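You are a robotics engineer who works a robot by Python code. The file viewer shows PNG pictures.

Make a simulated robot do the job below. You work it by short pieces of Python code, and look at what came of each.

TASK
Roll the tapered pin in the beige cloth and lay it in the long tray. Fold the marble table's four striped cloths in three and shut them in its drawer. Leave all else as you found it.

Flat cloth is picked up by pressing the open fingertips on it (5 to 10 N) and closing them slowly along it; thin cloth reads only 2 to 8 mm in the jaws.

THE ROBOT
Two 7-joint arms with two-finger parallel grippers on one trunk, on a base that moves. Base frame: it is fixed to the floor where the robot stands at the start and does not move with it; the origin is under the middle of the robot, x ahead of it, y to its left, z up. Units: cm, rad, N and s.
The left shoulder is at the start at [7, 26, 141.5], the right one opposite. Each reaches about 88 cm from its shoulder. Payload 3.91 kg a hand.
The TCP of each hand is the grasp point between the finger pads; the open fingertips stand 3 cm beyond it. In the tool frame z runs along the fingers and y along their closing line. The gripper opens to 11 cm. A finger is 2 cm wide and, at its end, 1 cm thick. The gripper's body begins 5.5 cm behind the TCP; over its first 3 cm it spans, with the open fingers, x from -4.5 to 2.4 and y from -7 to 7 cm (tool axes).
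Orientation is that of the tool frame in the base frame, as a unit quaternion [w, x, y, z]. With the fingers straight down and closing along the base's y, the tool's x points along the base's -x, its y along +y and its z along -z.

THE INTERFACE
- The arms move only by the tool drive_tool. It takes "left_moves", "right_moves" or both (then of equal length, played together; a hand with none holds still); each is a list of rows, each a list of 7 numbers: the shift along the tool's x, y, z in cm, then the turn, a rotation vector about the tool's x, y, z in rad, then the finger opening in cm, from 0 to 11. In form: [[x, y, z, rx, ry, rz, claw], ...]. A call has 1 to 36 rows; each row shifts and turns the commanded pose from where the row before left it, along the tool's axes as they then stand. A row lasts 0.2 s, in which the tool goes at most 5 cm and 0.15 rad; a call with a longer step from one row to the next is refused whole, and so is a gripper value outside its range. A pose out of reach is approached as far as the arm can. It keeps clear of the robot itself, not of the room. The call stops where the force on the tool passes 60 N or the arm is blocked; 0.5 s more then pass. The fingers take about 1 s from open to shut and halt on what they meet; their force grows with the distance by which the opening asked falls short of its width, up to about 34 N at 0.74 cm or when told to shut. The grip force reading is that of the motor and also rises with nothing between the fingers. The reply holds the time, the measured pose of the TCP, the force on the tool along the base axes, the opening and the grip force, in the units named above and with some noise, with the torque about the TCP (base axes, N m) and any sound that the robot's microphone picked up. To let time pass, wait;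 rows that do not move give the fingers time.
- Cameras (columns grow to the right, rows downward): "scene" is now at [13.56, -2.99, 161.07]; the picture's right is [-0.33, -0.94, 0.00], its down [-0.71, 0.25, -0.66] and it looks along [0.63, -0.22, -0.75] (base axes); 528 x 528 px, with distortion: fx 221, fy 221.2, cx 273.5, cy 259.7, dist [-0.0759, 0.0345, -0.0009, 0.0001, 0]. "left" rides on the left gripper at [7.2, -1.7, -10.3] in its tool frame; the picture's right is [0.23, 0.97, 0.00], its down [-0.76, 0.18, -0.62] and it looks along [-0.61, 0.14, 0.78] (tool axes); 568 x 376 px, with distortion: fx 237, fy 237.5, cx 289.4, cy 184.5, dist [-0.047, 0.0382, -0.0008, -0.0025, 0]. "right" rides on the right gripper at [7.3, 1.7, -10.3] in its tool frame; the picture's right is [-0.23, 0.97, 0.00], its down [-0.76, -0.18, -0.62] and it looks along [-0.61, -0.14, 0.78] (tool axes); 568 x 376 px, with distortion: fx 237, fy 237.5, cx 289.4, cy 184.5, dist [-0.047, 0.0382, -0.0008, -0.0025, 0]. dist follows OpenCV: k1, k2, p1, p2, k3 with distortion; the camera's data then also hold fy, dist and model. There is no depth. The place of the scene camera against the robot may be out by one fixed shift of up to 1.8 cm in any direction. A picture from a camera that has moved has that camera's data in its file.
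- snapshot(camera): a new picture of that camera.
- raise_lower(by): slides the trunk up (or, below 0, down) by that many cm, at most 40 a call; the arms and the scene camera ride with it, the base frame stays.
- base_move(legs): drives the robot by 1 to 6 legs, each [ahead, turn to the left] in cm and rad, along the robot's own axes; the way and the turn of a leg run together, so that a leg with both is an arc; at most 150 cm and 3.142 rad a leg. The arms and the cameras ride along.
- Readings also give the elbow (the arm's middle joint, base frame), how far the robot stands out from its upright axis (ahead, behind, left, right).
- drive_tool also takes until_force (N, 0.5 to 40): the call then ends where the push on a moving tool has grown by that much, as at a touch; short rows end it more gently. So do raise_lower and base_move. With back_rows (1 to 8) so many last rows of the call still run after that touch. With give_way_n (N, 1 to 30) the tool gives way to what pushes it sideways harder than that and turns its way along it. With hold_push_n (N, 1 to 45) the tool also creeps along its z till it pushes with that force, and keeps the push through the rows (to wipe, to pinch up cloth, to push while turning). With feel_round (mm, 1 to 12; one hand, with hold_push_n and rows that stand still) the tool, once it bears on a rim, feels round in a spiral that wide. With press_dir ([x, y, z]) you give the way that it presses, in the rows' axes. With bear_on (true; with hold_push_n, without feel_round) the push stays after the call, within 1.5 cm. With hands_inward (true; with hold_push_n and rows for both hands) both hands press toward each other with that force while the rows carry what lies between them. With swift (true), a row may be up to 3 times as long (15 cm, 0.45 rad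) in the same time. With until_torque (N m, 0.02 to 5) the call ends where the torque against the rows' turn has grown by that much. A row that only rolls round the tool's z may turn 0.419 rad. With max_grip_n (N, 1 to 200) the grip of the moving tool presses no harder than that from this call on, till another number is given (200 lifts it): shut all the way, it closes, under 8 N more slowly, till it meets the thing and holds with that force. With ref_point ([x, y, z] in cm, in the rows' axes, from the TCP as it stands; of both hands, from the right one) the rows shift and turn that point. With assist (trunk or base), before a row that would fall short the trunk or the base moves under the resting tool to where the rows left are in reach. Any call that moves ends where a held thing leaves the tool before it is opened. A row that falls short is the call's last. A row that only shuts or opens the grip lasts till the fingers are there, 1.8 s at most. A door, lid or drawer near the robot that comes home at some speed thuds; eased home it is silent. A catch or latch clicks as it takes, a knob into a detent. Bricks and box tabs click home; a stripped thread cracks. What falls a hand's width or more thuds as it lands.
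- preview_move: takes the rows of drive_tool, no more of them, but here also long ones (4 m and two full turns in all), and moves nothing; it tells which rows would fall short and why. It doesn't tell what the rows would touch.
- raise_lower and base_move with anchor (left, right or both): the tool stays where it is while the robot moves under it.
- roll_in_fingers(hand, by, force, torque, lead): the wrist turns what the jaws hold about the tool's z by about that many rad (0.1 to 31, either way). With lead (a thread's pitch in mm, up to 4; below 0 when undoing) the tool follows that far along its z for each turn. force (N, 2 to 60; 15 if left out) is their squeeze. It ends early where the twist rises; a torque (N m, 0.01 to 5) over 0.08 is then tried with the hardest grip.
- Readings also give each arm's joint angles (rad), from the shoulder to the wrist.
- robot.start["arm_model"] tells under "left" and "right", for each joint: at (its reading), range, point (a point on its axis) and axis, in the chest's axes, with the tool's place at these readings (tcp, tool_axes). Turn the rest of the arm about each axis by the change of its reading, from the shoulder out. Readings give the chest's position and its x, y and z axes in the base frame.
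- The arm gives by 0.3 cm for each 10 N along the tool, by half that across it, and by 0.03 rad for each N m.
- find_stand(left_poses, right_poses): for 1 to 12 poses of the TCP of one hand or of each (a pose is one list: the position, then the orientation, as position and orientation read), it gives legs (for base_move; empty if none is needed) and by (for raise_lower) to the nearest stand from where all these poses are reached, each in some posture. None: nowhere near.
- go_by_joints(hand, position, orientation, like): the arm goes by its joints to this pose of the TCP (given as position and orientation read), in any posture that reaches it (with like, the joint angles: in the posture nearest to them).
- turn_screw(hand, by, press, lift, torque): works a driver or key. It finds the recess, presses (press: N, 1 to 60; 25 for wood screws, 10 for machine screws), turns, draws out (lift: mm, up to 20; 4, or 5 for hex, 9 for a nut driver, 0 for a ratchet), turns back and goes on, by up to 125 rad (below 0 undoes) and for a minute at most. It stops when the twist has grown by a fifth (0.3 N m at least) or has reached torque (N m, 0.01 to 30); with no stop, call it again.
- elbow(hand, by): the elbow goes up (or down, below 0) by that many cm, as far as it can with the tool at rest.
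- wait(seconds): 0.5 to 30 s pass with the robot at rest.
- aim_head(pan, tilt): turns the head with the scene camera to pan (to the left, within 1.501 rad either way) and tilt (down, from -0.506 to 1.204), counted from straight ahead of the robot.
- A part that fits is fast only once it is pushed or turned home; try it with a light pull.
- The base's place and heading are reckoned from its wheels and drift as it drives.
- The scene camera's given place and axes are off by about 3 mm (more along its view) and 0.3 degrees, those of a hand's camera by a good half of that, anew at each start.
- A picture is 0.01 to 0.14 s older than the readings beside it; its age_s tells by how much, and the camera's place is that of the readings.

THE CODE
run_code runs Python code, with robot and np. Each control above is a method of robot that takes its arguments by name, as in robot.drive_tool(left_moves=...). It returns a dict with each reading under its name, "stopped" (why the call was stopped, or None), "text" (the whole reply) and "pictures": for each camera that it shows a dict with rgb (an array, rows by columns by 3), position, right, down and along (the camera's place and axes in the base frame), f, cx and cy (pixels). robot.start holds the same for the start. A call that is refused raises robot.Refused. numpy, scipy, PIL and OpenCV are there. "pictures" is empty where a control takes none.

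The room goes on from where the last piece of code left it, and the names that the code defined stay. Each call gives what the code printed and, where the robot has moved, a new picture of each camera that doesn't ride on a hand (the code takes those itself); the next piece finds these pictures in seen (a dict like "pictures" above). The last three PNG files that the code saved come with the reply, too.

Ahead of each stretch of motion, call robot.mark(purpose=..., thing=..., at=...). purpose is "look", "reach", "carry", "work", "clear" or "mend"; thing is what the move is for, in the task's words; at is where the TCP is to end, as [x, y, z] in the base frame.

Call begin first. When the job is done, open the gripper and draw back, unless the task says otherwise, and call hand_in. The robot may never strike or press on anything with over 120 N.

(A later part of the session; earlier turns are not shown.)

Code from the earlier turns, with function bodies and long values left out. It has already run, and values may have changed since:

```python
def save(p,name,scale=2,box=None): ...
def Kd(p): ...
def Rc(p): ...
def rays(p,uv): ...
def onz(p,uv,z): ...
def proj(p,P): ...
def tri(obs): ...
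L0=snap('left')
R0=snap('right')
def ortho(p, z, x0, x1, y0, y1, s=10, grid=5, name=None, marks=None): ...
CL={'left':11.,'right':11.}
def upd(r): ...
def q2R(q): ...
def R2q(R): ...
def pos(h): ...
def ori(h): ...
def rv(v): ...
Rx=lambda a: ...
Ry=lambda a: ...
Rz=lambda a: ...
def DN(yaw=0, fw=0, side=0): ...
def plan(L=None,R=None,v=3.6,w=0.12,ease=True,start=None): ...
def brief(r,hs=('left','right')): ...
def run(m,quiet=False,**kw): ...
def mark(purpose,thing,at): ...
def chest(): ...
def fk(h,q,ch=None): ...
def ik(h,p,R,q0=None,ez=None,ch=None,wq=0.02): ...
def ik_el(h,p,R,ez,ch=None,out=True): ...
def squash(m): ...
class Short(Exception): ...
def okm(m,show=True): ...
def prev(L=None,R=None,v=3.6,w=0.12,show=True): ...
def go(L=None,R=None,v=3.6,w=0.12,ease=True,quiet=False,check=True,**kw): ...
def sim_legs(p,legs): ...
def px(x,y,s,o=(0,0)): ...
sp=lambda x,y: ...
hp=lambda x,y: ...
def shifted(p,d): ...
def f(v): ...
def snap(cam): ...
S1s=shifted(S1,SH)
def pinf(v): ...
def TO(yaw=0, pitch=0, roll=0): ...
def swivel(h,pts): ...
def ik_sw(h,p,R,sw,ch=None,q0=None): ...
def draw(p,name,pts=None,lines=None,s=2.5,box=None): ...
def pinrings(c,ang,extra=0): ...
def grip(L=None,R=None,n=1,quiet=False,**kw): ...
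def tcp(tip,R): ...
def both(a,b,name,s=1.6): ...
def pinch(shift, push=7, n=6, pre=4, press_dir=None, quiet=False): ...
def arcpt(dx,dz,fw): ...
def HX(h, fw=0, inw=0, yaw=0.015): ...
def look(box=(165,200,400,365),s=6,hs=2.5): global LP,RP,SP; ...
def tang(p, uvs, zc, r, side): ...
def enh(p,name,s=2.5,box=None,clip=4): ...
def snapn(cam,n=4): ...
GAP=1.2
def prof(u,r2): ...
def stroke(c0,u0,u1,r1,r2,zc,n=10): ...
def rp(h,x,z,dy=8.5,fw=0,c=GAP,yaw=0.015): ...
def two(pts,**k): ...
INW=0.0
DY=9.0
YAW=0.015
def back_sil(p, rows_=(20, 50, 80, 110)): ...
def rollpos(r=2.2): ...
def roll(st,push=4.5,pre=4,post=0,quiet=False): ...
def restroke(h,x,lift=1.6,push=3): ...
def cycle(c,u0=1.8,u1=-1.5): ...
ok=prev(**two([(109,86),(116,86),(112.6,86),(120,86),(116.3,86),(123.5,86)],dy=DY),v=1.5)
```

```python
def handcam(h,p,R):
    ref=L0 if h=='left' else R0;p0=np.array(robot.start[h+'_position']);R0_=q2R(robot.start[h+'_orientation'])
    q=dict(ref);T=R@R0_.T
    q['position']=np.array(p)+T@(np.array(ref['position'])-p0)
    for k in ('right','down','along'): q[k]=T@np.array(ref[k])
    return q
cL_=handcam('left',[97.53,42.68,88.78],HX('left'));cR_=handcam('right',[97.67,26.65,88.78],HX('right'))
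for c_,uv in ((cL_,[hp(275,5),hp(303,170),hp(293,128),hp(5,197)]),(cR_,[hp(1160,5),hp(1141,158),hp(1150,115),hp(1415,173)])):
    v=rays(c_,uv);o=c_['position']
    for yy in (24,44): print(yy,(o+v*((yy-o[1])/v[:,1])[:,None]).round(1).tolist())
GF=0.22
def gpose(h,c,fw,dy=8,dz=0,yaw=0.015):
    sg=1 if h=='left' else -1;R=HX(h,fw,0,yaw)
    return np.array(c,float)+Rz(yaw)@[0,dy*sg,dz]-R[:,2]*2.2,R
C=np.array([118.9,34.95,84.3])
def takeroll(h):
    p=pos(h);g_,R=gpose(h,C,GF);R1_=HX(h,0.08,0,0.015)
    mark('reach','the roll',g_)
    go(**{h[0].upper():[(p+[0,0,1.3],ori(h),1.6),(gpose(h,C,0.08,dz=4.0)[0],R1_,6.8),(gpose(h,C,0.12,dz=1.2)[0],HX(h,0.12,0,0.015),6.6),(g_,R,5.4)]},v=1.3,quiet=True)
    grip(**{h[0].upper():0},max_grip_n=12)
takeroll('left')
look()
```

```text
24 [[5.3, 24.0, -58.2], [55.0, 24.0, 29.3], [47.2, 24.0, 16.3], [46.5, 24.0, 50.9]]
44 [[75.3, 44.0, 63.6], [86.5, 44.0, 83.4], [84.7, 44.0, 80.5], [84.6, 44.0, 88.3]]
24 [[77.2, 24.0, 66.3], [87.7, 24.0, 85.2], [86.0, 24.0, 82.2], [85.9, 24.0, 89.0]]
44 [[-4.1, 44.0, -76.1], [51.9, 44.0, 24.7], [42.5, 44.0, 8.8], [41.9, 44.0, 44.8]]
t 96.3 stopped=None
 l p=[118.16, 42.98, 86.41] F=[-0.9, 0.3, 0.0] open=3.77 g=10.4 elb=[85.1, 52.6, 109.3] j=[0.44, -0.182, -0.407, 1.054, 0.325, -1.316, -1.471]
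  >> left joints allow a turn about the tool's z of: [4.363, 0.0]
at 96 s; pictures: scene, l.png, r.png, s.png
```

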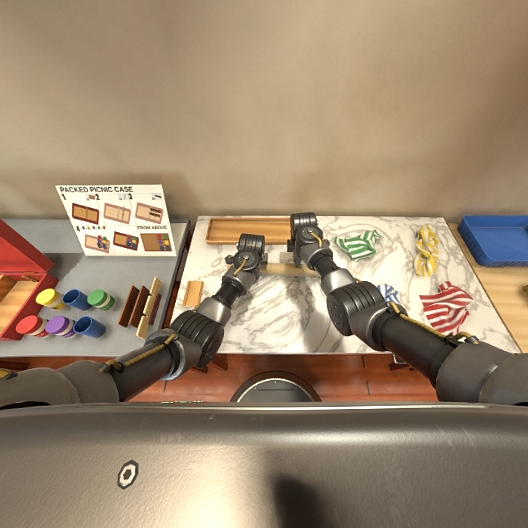

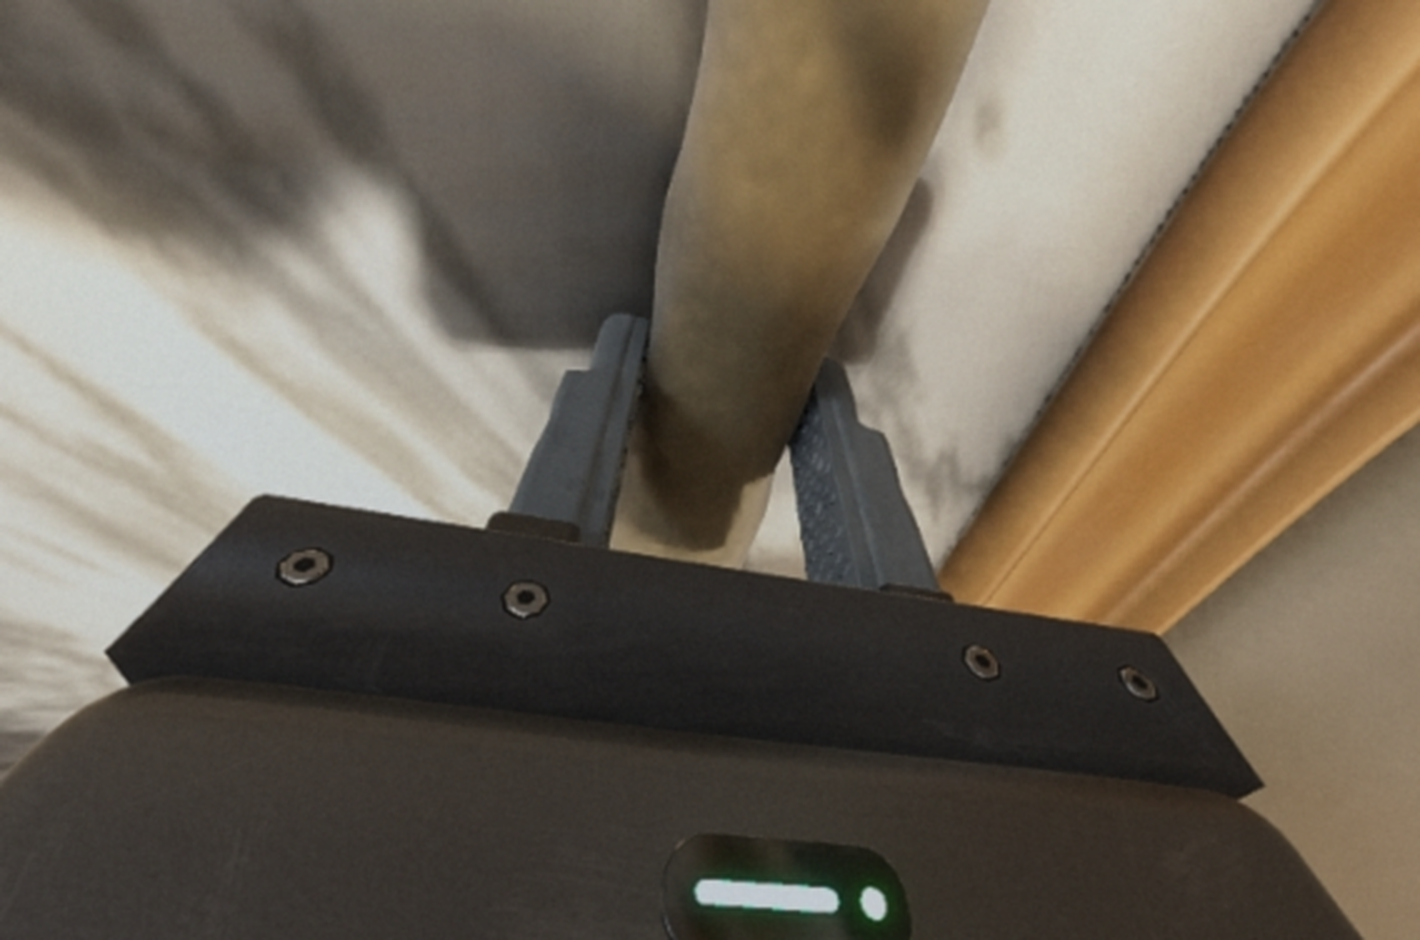

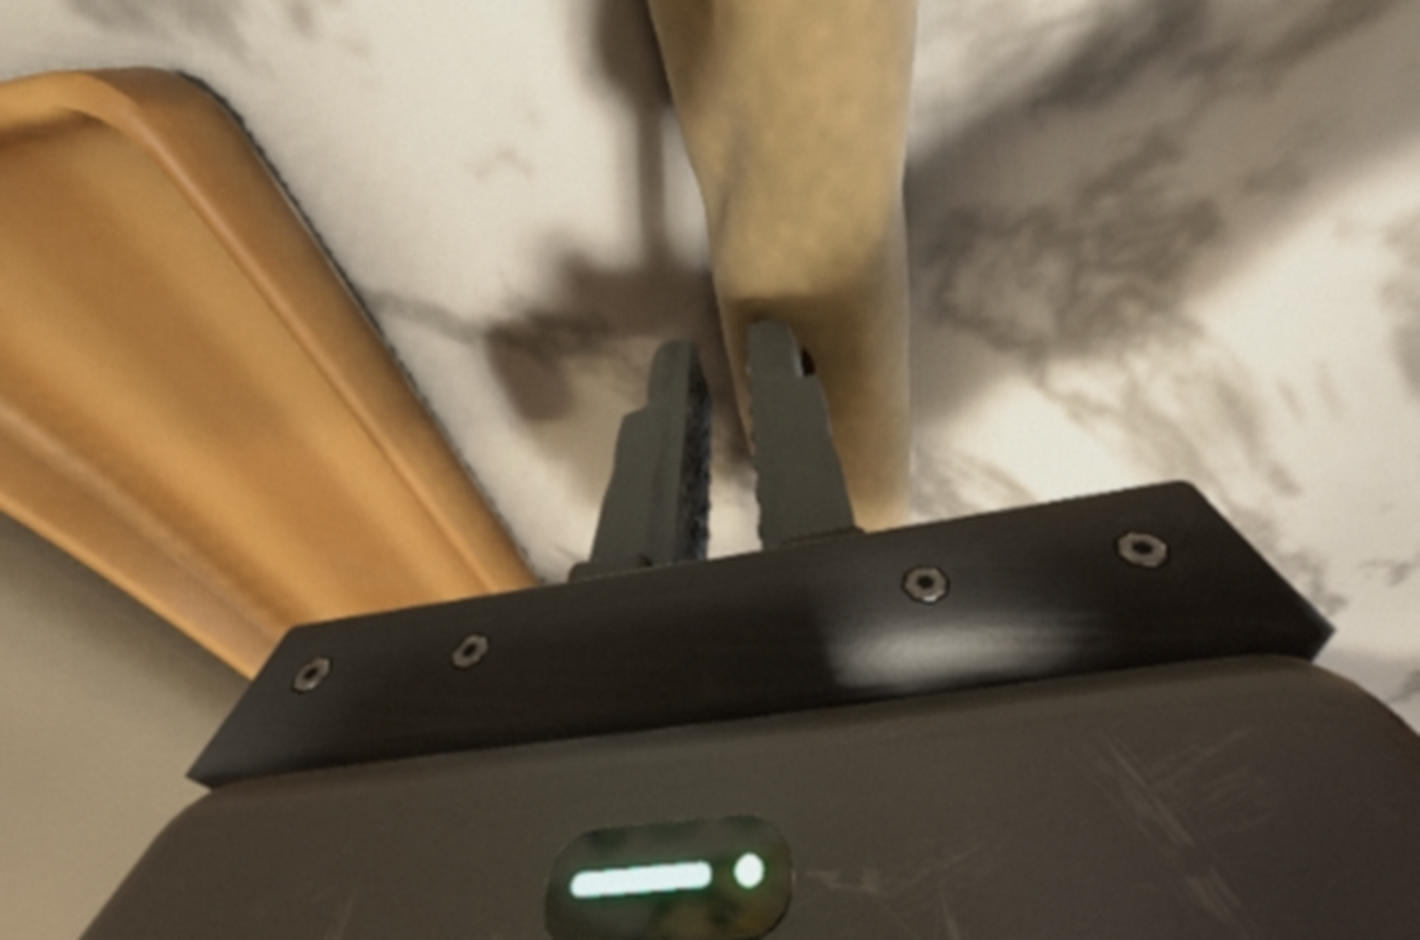

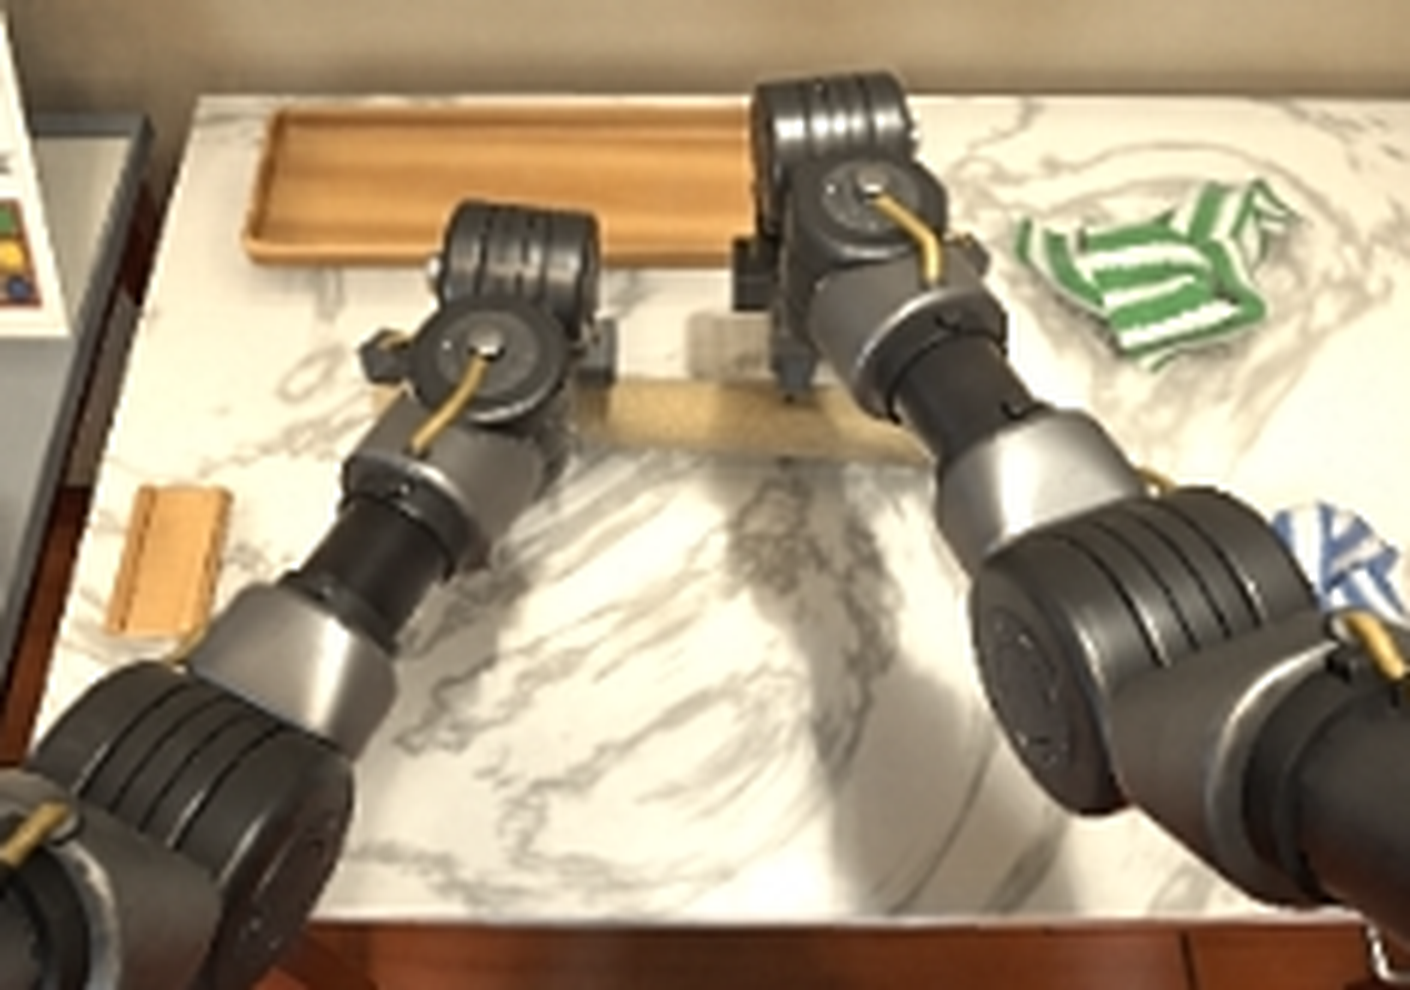

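```python
C=np.array([118.65,34.95,84.3])
takeroll('right')
def carry(pts,**k):
    return dict(L=[(*gpose('left',c,fw,yaw=yw),0) for c,fw,yw in pts],R=[(*gpose('right',c,fw,yaw=yw),0) for c,fw,yw in pts])
print(tri([(RP,hp(90,95)),(S1s,sp(905,243))]))
for z in (84.3,84.7,85.1): print(z,onz(RP,[hp(100,85),hp(250,250),hp(450,500),hp(5,470),hp(200,630)],z)[:,:2].T.round(1).tolist(),onz(S1s,[sp(903,243),sp(600,243),sp(600,110)],z)[:,:2].T.round(1).tolist())
print(onz(RP,[hp(215,90),hp(370,290),hp(535,575)],82.3)[:,:2].T)
T=np.array([137.3,42.3,85.1])
Ls,Rs=gpose('left',T,0.33,yaw=0.03),gpose('right',T,0.33,yaw=0.03)
print(robot.find_stand(left_poses=[[*map(float,Ls[0]),*R2q(Ls[1])]],right_poses=[[*map(float,Rs[0]),*R2q(Rs[1])]])['text'])
```

```text
t 100.0 stopped=None
 r p=[118.25, 26.88, 86.37] F=[-0.6, -0.1, -0.1] open=3.77 g=9.9 elb=[85.7, 15.5, 108.7] j=[0.417, -0.15, -0.387, 1.107, 0.264, -1.346, -1.403]
  >> right joints allow a turn about the tool's z of: [0.175, -4.363]
(array([131.84,  19.  ,  85.64]), [array([-6.3, -2. ]), array([-0.3,  0.3])])
84.3 [[132.5, 132.0, 131.2, 144.5, 145.2], [18.9, 22.4, 31.2, 27.2, 35.9]] [[133.1, 132.3, 145.3], [18.7, 40.5, 41.2]]
84.7 [[132.2, 131.7, 130.9, 143.8, 144.5], [18.9, 22.4, 30.9, 27.0, 35.5]] [[132.8, 132.0, 144.9], [18.8, 40.5, 41.2]]
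85.1 [[131.8, 131.3, 130.6, 143.1, 143.8], [19.0, 22.3, 30.6, 26.8, 35.0]] [[132.4, 131.7, 144.5], [18.9, 40.4, 41.1]]
[[131.79 131.06 131.35]
 [ 19.25  24.5   37.46]]
legs: [[22.5, 0.0]]
by: -10.0
at 100 s; pictures: scene
```

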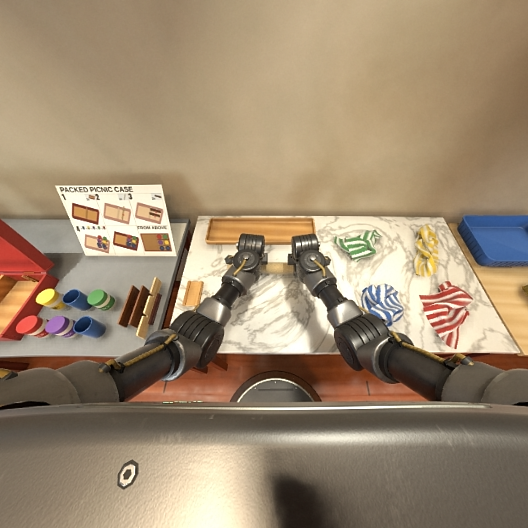

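```python
mark('carry','the roll',gpose('left',T,0.33)[0])
go(**carry([(C+[0.2,0,3],0.24,0.015),(C+[2.5,0,7],0.33,-0.01)]),v=2.0)
r=upd(robot.base_move(legs=[[12.5,0.075]]));brief(r);print(r['robot x, y, heading'])
look(box=(150,215,400,400),s=5.5)
```

```text
t 101.6 stopped=None
 l p=[120.58, 42.99, 93.3] F=[0.2, 2.0, -1.2] open=3.77 g=9.6 elb=[85.8, 54.1, 109.4] j=[0.463, -0.136, -0.473, 1.257, 0.342, -1.428, -1.468]
 r p=[120.38, 26.97, 93.37] F=[0.2, -2.1, -1.6] open=3.77 g=10.2 elb=[86.6, 13.5, 108.8] j=[0.443, -0.089, -0.506, 1.312, 0.33, -1.456, -1.344]
  >> left joints allow a turn about the tool's z of: [4.363, -0.349] | right joints allow a turn about the tool's z of: [0.873, -4.538]
t 107.0 stopped=None
 l p=[131.78, 48.4, 93.32] F=[-0.9, 2.9, -1.3] open=3.77 g=10.0 elb=[96.3, 56.9, 109.3] j=[0.457, -0.136, -0.469, 1.26, 0.34, -1.422, -1.468]
 r p=[132.85, 32.41, 93.38] F=[0.8, -3.0, -1.4] open=3.77 g=10.2 elb=[100.3, 16.4, 108.8] j=[0.445, -0.089, -0.51, 1.311, 0.332, -1.457, -1.34]
[72.38, 34.52, 0.111]
at 107 s; pictures: scene, l.png, r.png, s.png
```

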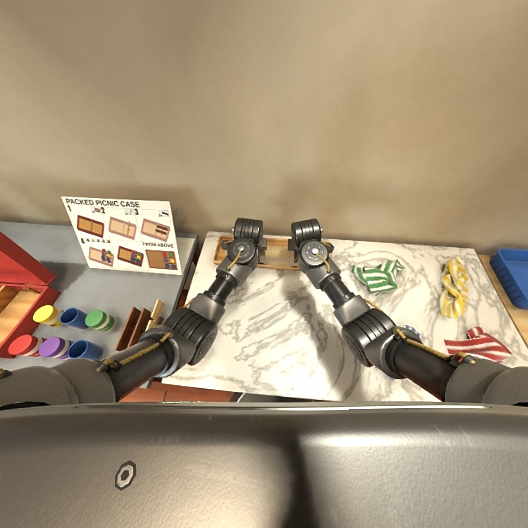

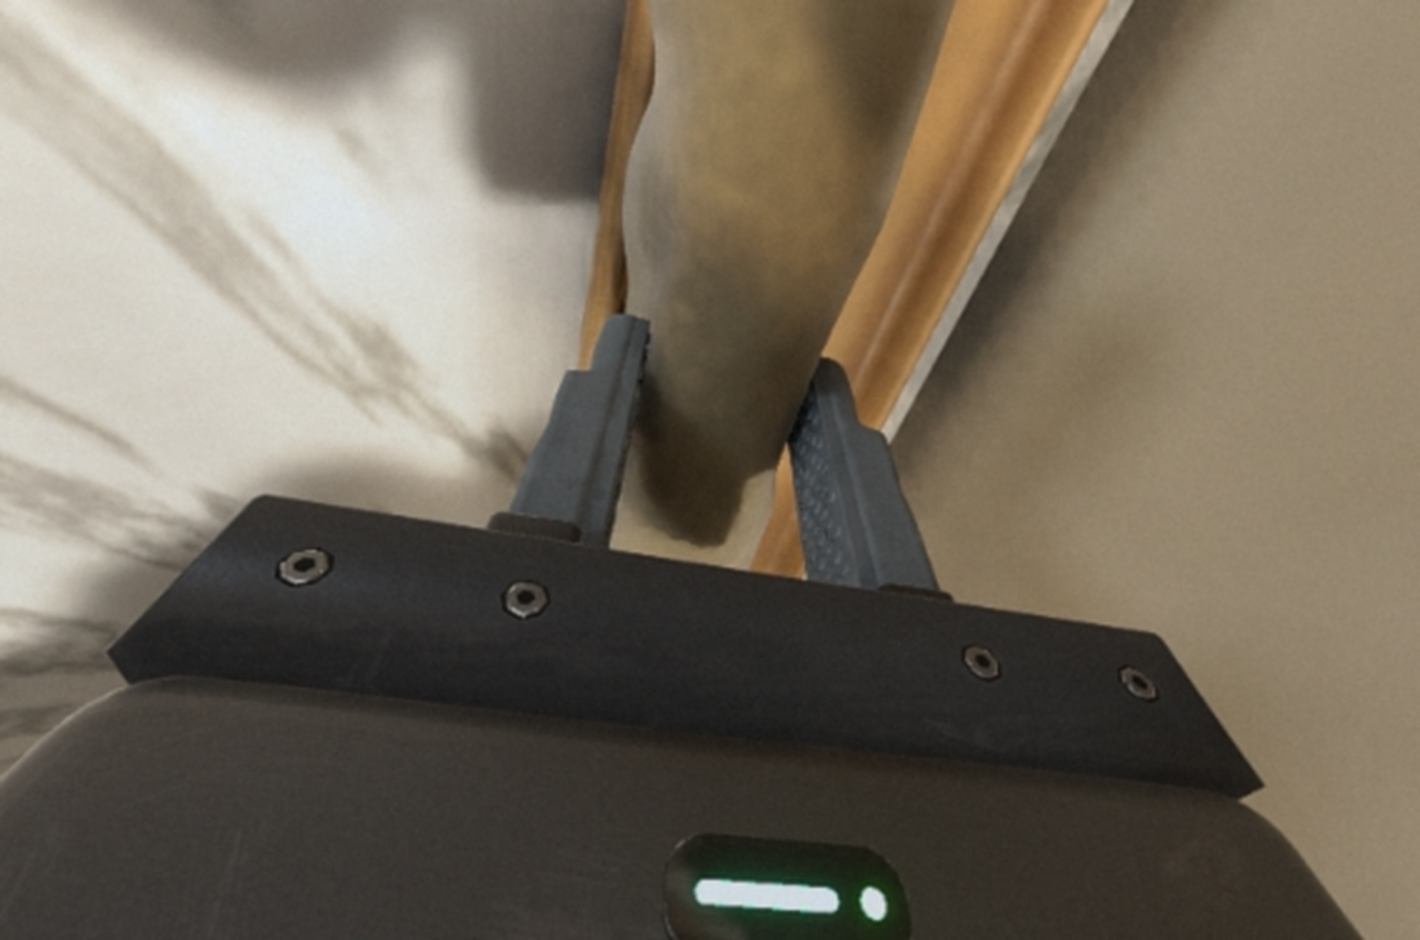

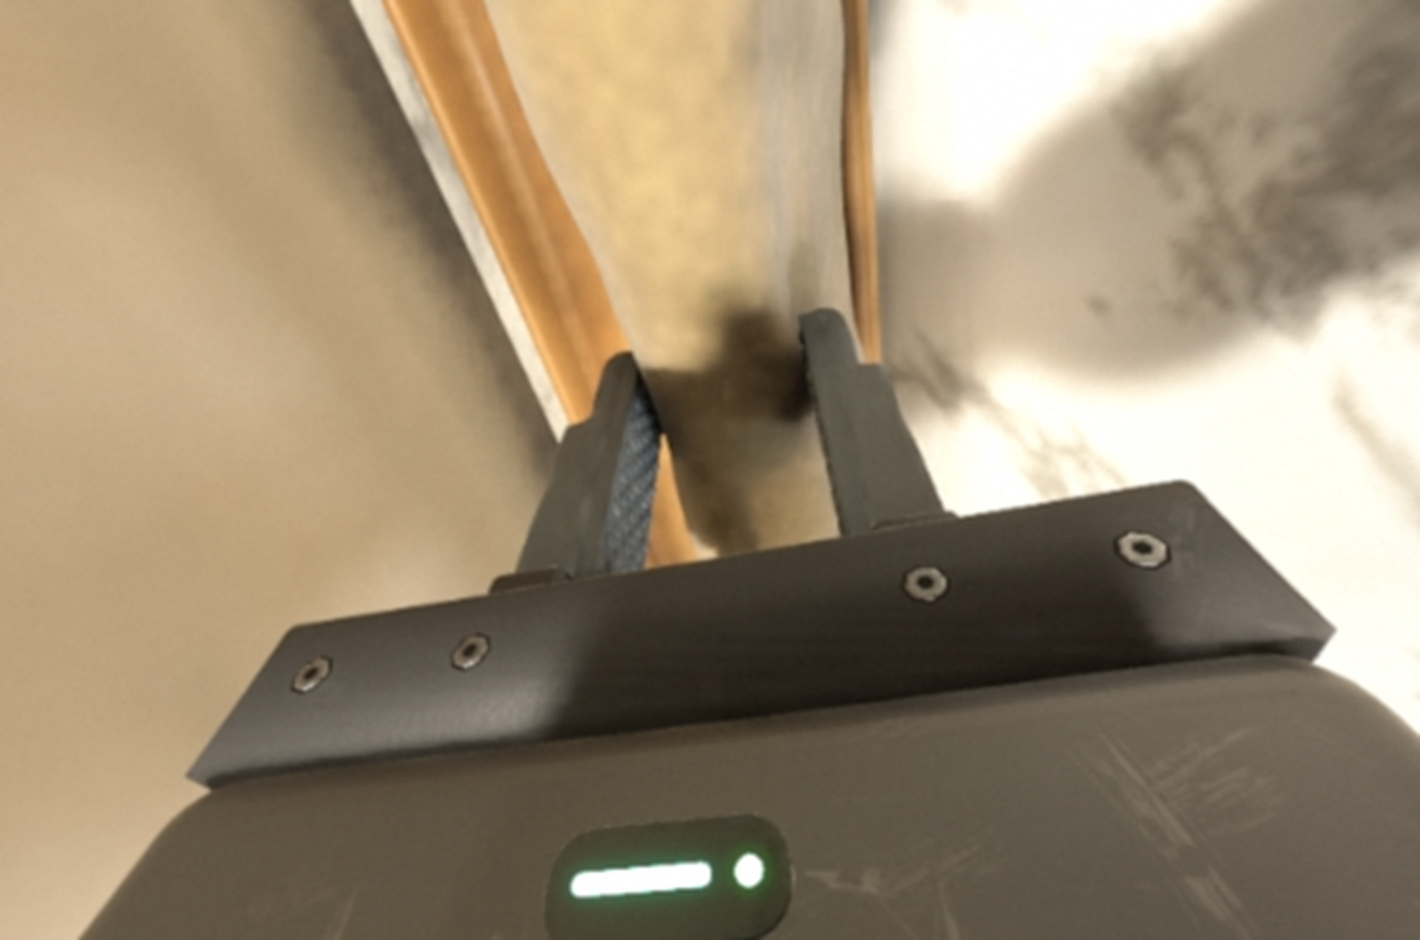

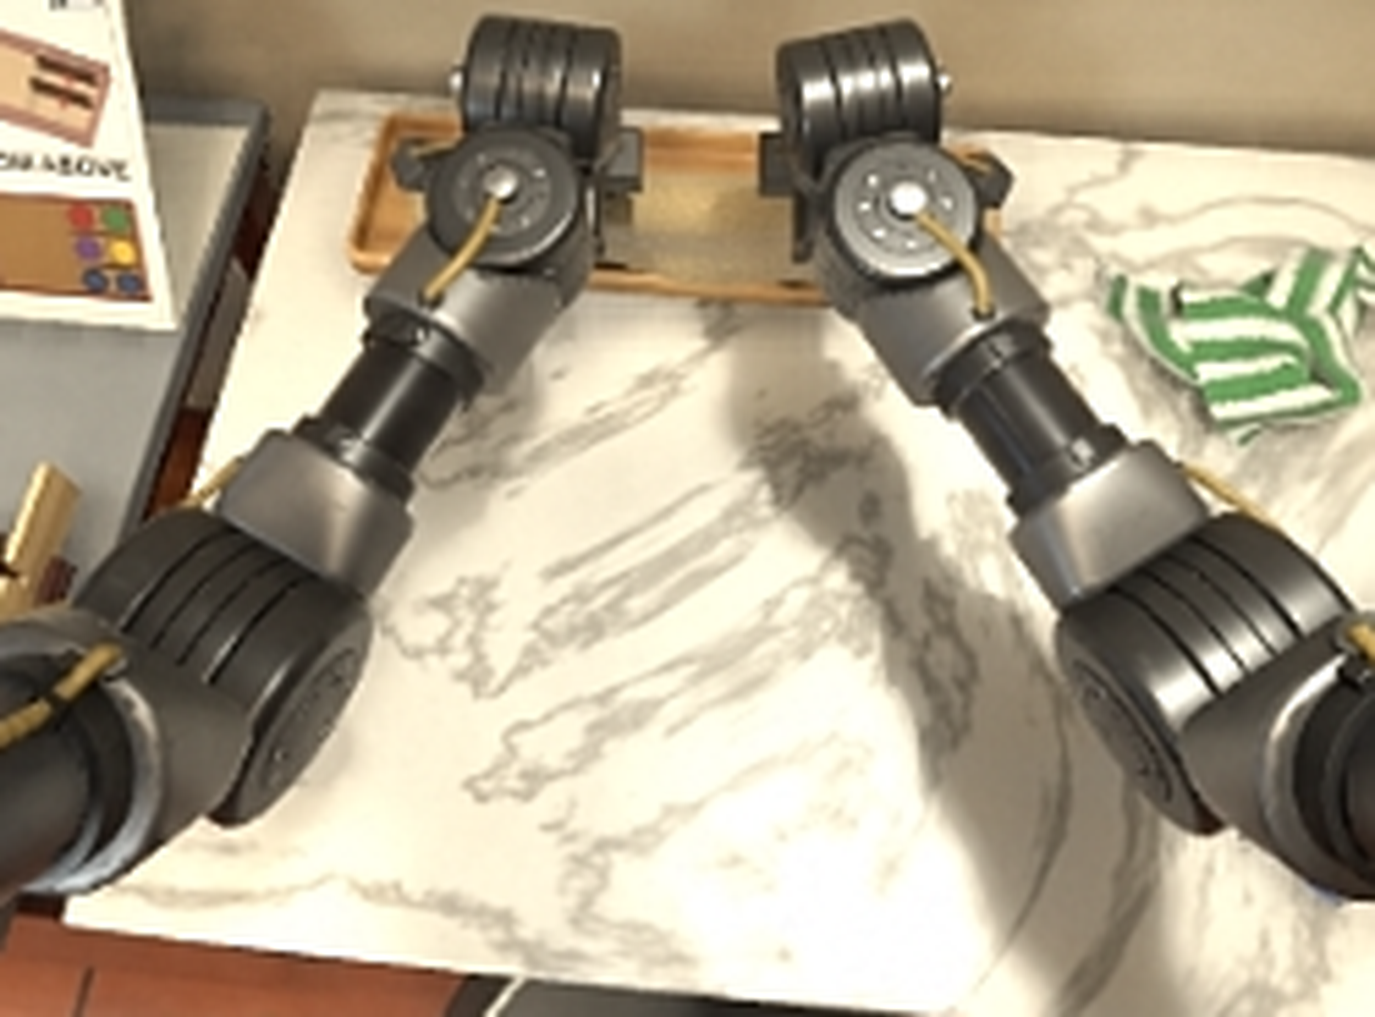

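```python
s2=lambda x,y:px(x,y,5.5,(150,215))
print('near outer L',onz(LP,[hp(627,5),hp(605,170),hp(580,360)],84.3)[:,:2].T,'R',onz(RP,[hp(868,5),hp(876,200),hp(881,355)],84.3)[:,:2].T)
print('far outer L',onz(LP,[hp(1110,3),hp(1000,205),hp(885,425)],84.7)[:,:2].T,'R',onz(RP,[hp(382,3),hp(480,225),hp(568,420)],84.7)[:,:2].T)
print('scene rim',onz(SP,[s2(350,240),s2(390,114),s2(700,285),s2(700,137)],84.7)[:,:2].T,'table corners',onz(SP,[s2(318,90),s2(66,925)],82.3)[:,:2].T)
Cn=(pos('left')+ori('left')[:,2]*2.2+pos('right')+ori('right')[:,2]*2.2)/2;print(Cn)
v=rays(SP,[s2(700,282),s2(700,176)]);o=SP['position']
for x in (130.5,131,131.5,132,133):print(x,(o+v*((x-o[0])/v[:,0])[:,None])[:,2])
print('tail edge L',onz(LP,[hp(650,5),hp(652,90),hp(623,200),hp(627,300)],87)[:,:2].T,'R',onz(RP,[hp(843,5),hp(842,170),hp(858,320)],87)[:,:2].T)
```

```text
near outer L [[130.44 130.55 130.75]
 [ 54.8   50.89  44.57]] R [[131.09 130.95 130.84]
 [ 26.08  30.69  35.88]]
far outer L [[144.8  144.82 145.05]
 [ 58.94  52.91  42.78]] R [[145.32 145.2  144.85]
 [ 23.92  30.47  39.4 ]]
scene rim [[132.05 144.06 131.01 144.38]
 [ 66.42  66.29  40.27  41.61]] table corners [[147.79  85.98]
 [ 73.88  72.16]]
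[133.03  40.45  91.27]
130.5 [85.97 98.67]
131 [85.14 97.98]
131.5 [84.31 97.29]
132 [83.48 96.6 ]
133 [81.81 95.22]
tail edge L [[130.35 130.73 130.53 131.16]
 [ 55.01  53.49  50.93  48.24]] R [[131.21 131.39 131.13]
 [ 25.84  29.08  33.14]]
at 107 s; pictures: none, as the robot has not moved
```

```python
pts=[([135.3,41.2,92.2],0.42,0.05),([140.3,42.2,90.8],0.58,0.025),([140.2,42.2,88.4],0.58,0.025),([138.4,42.15,86.6],0.42,0.025),([137.4,42.15,85.6],0.3,0.025)]
mark('carry','the roll',gpose('left',[137.4,42.15,85],0.3)[0])
go(**carry(pts),v=[1.8,1.8,1.2,0.9,0.7])
r=go(**carry([([137.2,42.15,84.2],0.3,0.025)]),v=0.15,ease=False,until_force=2.5)
look(box=(150,215,400,400),s=5.5)
```

```text
t 110.1 stopped=None
 l p=[136.62, 50.1, 87.67] F=[-0.3, 2.9, -0.9] open=3.77 g=10.0 elb=[101.4, 55.9, 113.2] j=[0.621, -0.19, -0.293, 0.784, 0.136, -1.136, -1.435]
 r p=[136.97, 34.11, 87.68] F=[0.7, -2.9, -1.2] open=3.74 g=10.3 elb=[104.4, 20.1, 112.5] j=[0.593, -0.185, -0.398, 0.836, 0.185, -1.182, -1.232]
  >> left joints allow a turn about the tool's z of: [4.189, -0.349] | right joints allow a turn about the tool's z of: [0.349, -4.363]
t 112.2 stopped=stopped in row 8 (left hand): the force on the tool changed by as much as was asked; the commanded pose now lies on the row's line, as far along as the tool got
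 l p=[136.45, 50.09, 87.08] F=[0.2, 2.0, 0.9] open=3.77 g=9.9 elb=[101.4, 55.9, 113.2] j=[0.621, -0.19, -0.29, 0.764, 0.131, -1.115, -1.431]
 r p=[136.91, 34.13, 86.93] F=[0.3, -2.6, -0.1] open=3.74 g=9.2 elb=[104.5, 20.3, 112.6] j=[0.599, -0.188, -0.398, 0.799, 0.183, -1.152, -1.223]
  >> left joints allow a turn about the tool's z of: [4.014, -0.349] | right joints allow a turn about the tool's z of: [0.349, -4.363] | stopped in row 8 (left hand): the force on the tool changed by as much as was asked; the commanded pose now lies on the row's line, as far along as the tool got
at 112 s; pictures: scene, l.png, r.png, s.png
```

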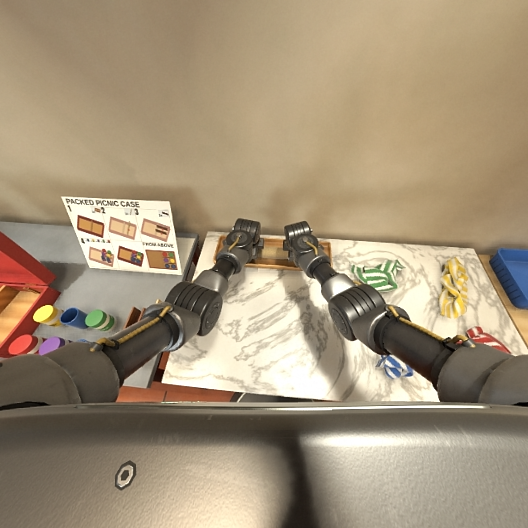

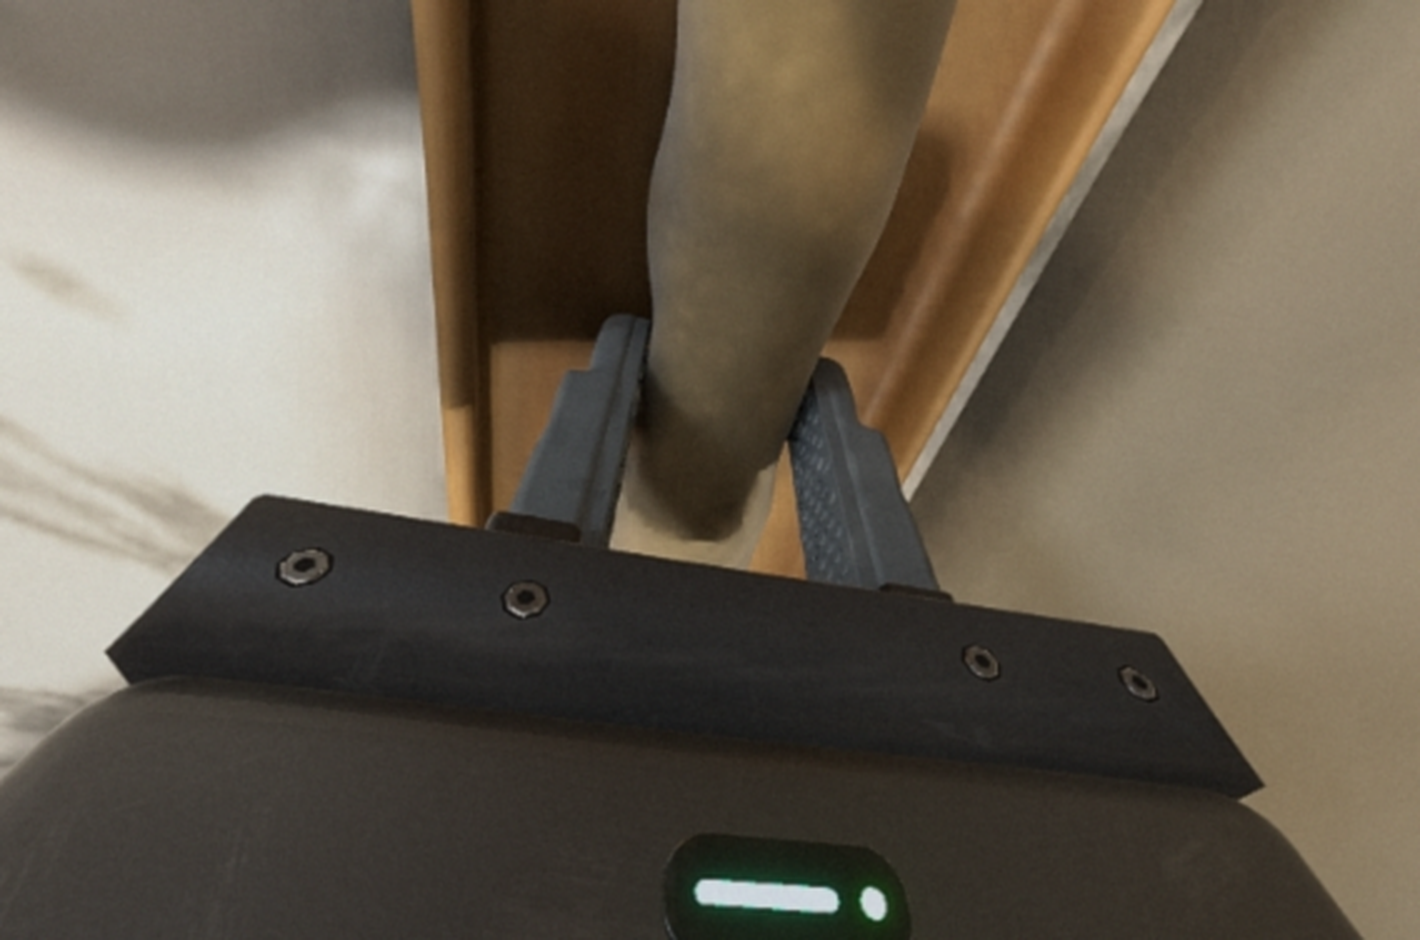

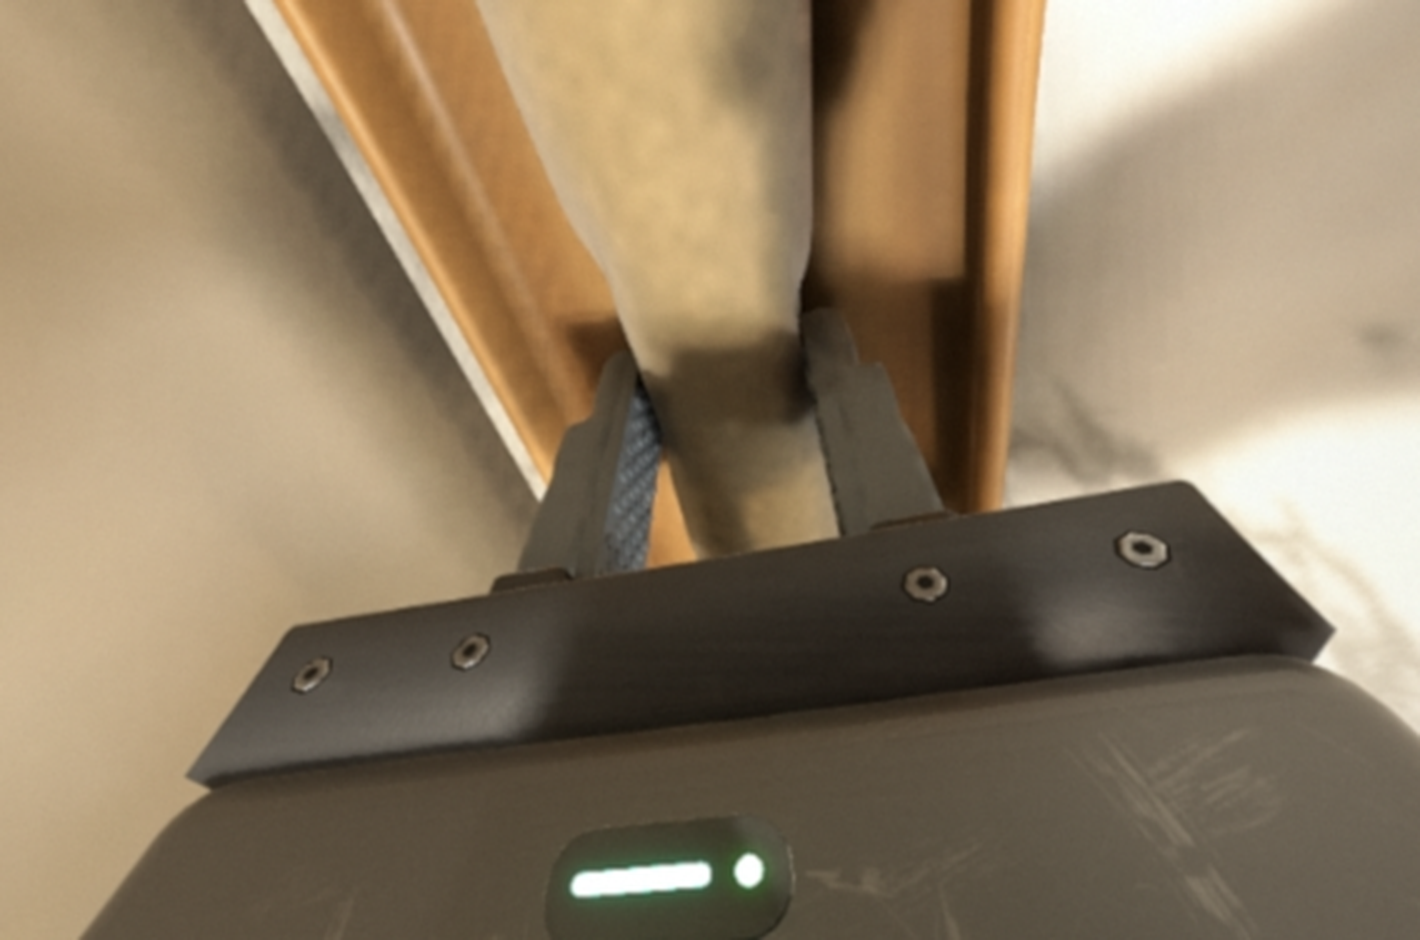

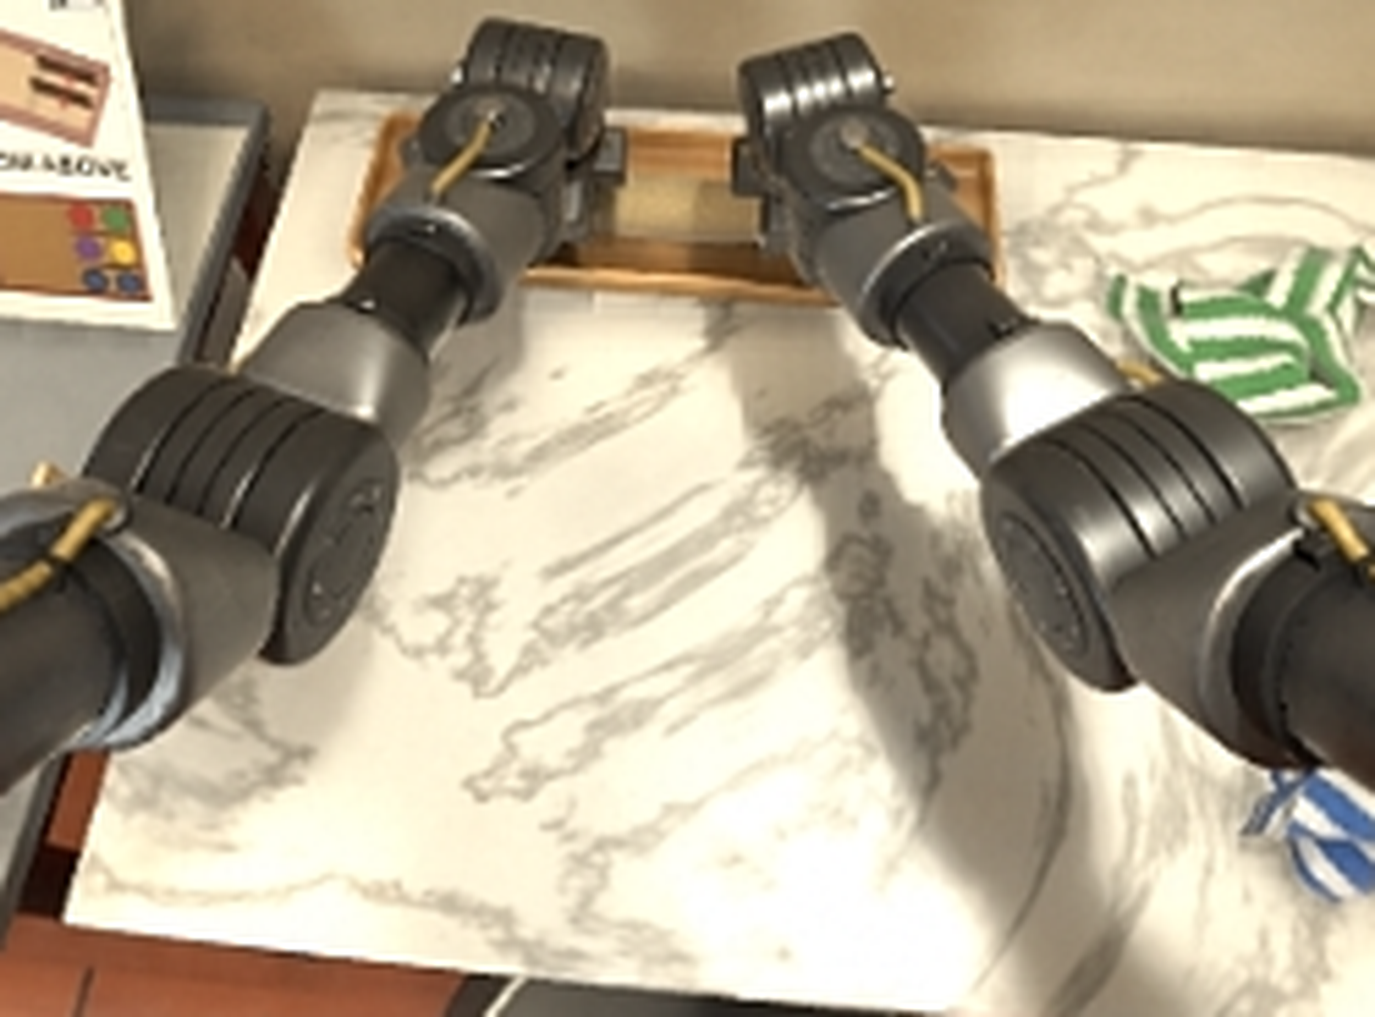

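```python
Cn=(pos('left')+ori('left')[:,2]*2.2+pos('right')+ori('right')[:,2]*2.2)/2;print(Cn)
mark('clear','the roll',[118,60,99])
seq={}
for h in CL:
    a_=gpose(h,Cn+[0,0,0.05],0.27,yaw=0.025);b_=gpose(h,Cn+[0,0,0.3],0.24,yaw=0.025);c_=gpose(h,Cn+[-1.0,0,4.5],0.3,yaw=0.025)
    seq[h]=[(*a_,4.6),(*b_,5.6),(*c_,6.5)]
go(L=seq['left'],R=seq['right'],v=[0.1,0.2,1.3],w=0.03,quiet=True,max_grip_n=200)
look(box=(150,215,400,400),s=5.5)
```

```text
[137.34  42.12  84.9 ]
at 114 s; pictures: scene, l.png, r.png, s.png
```

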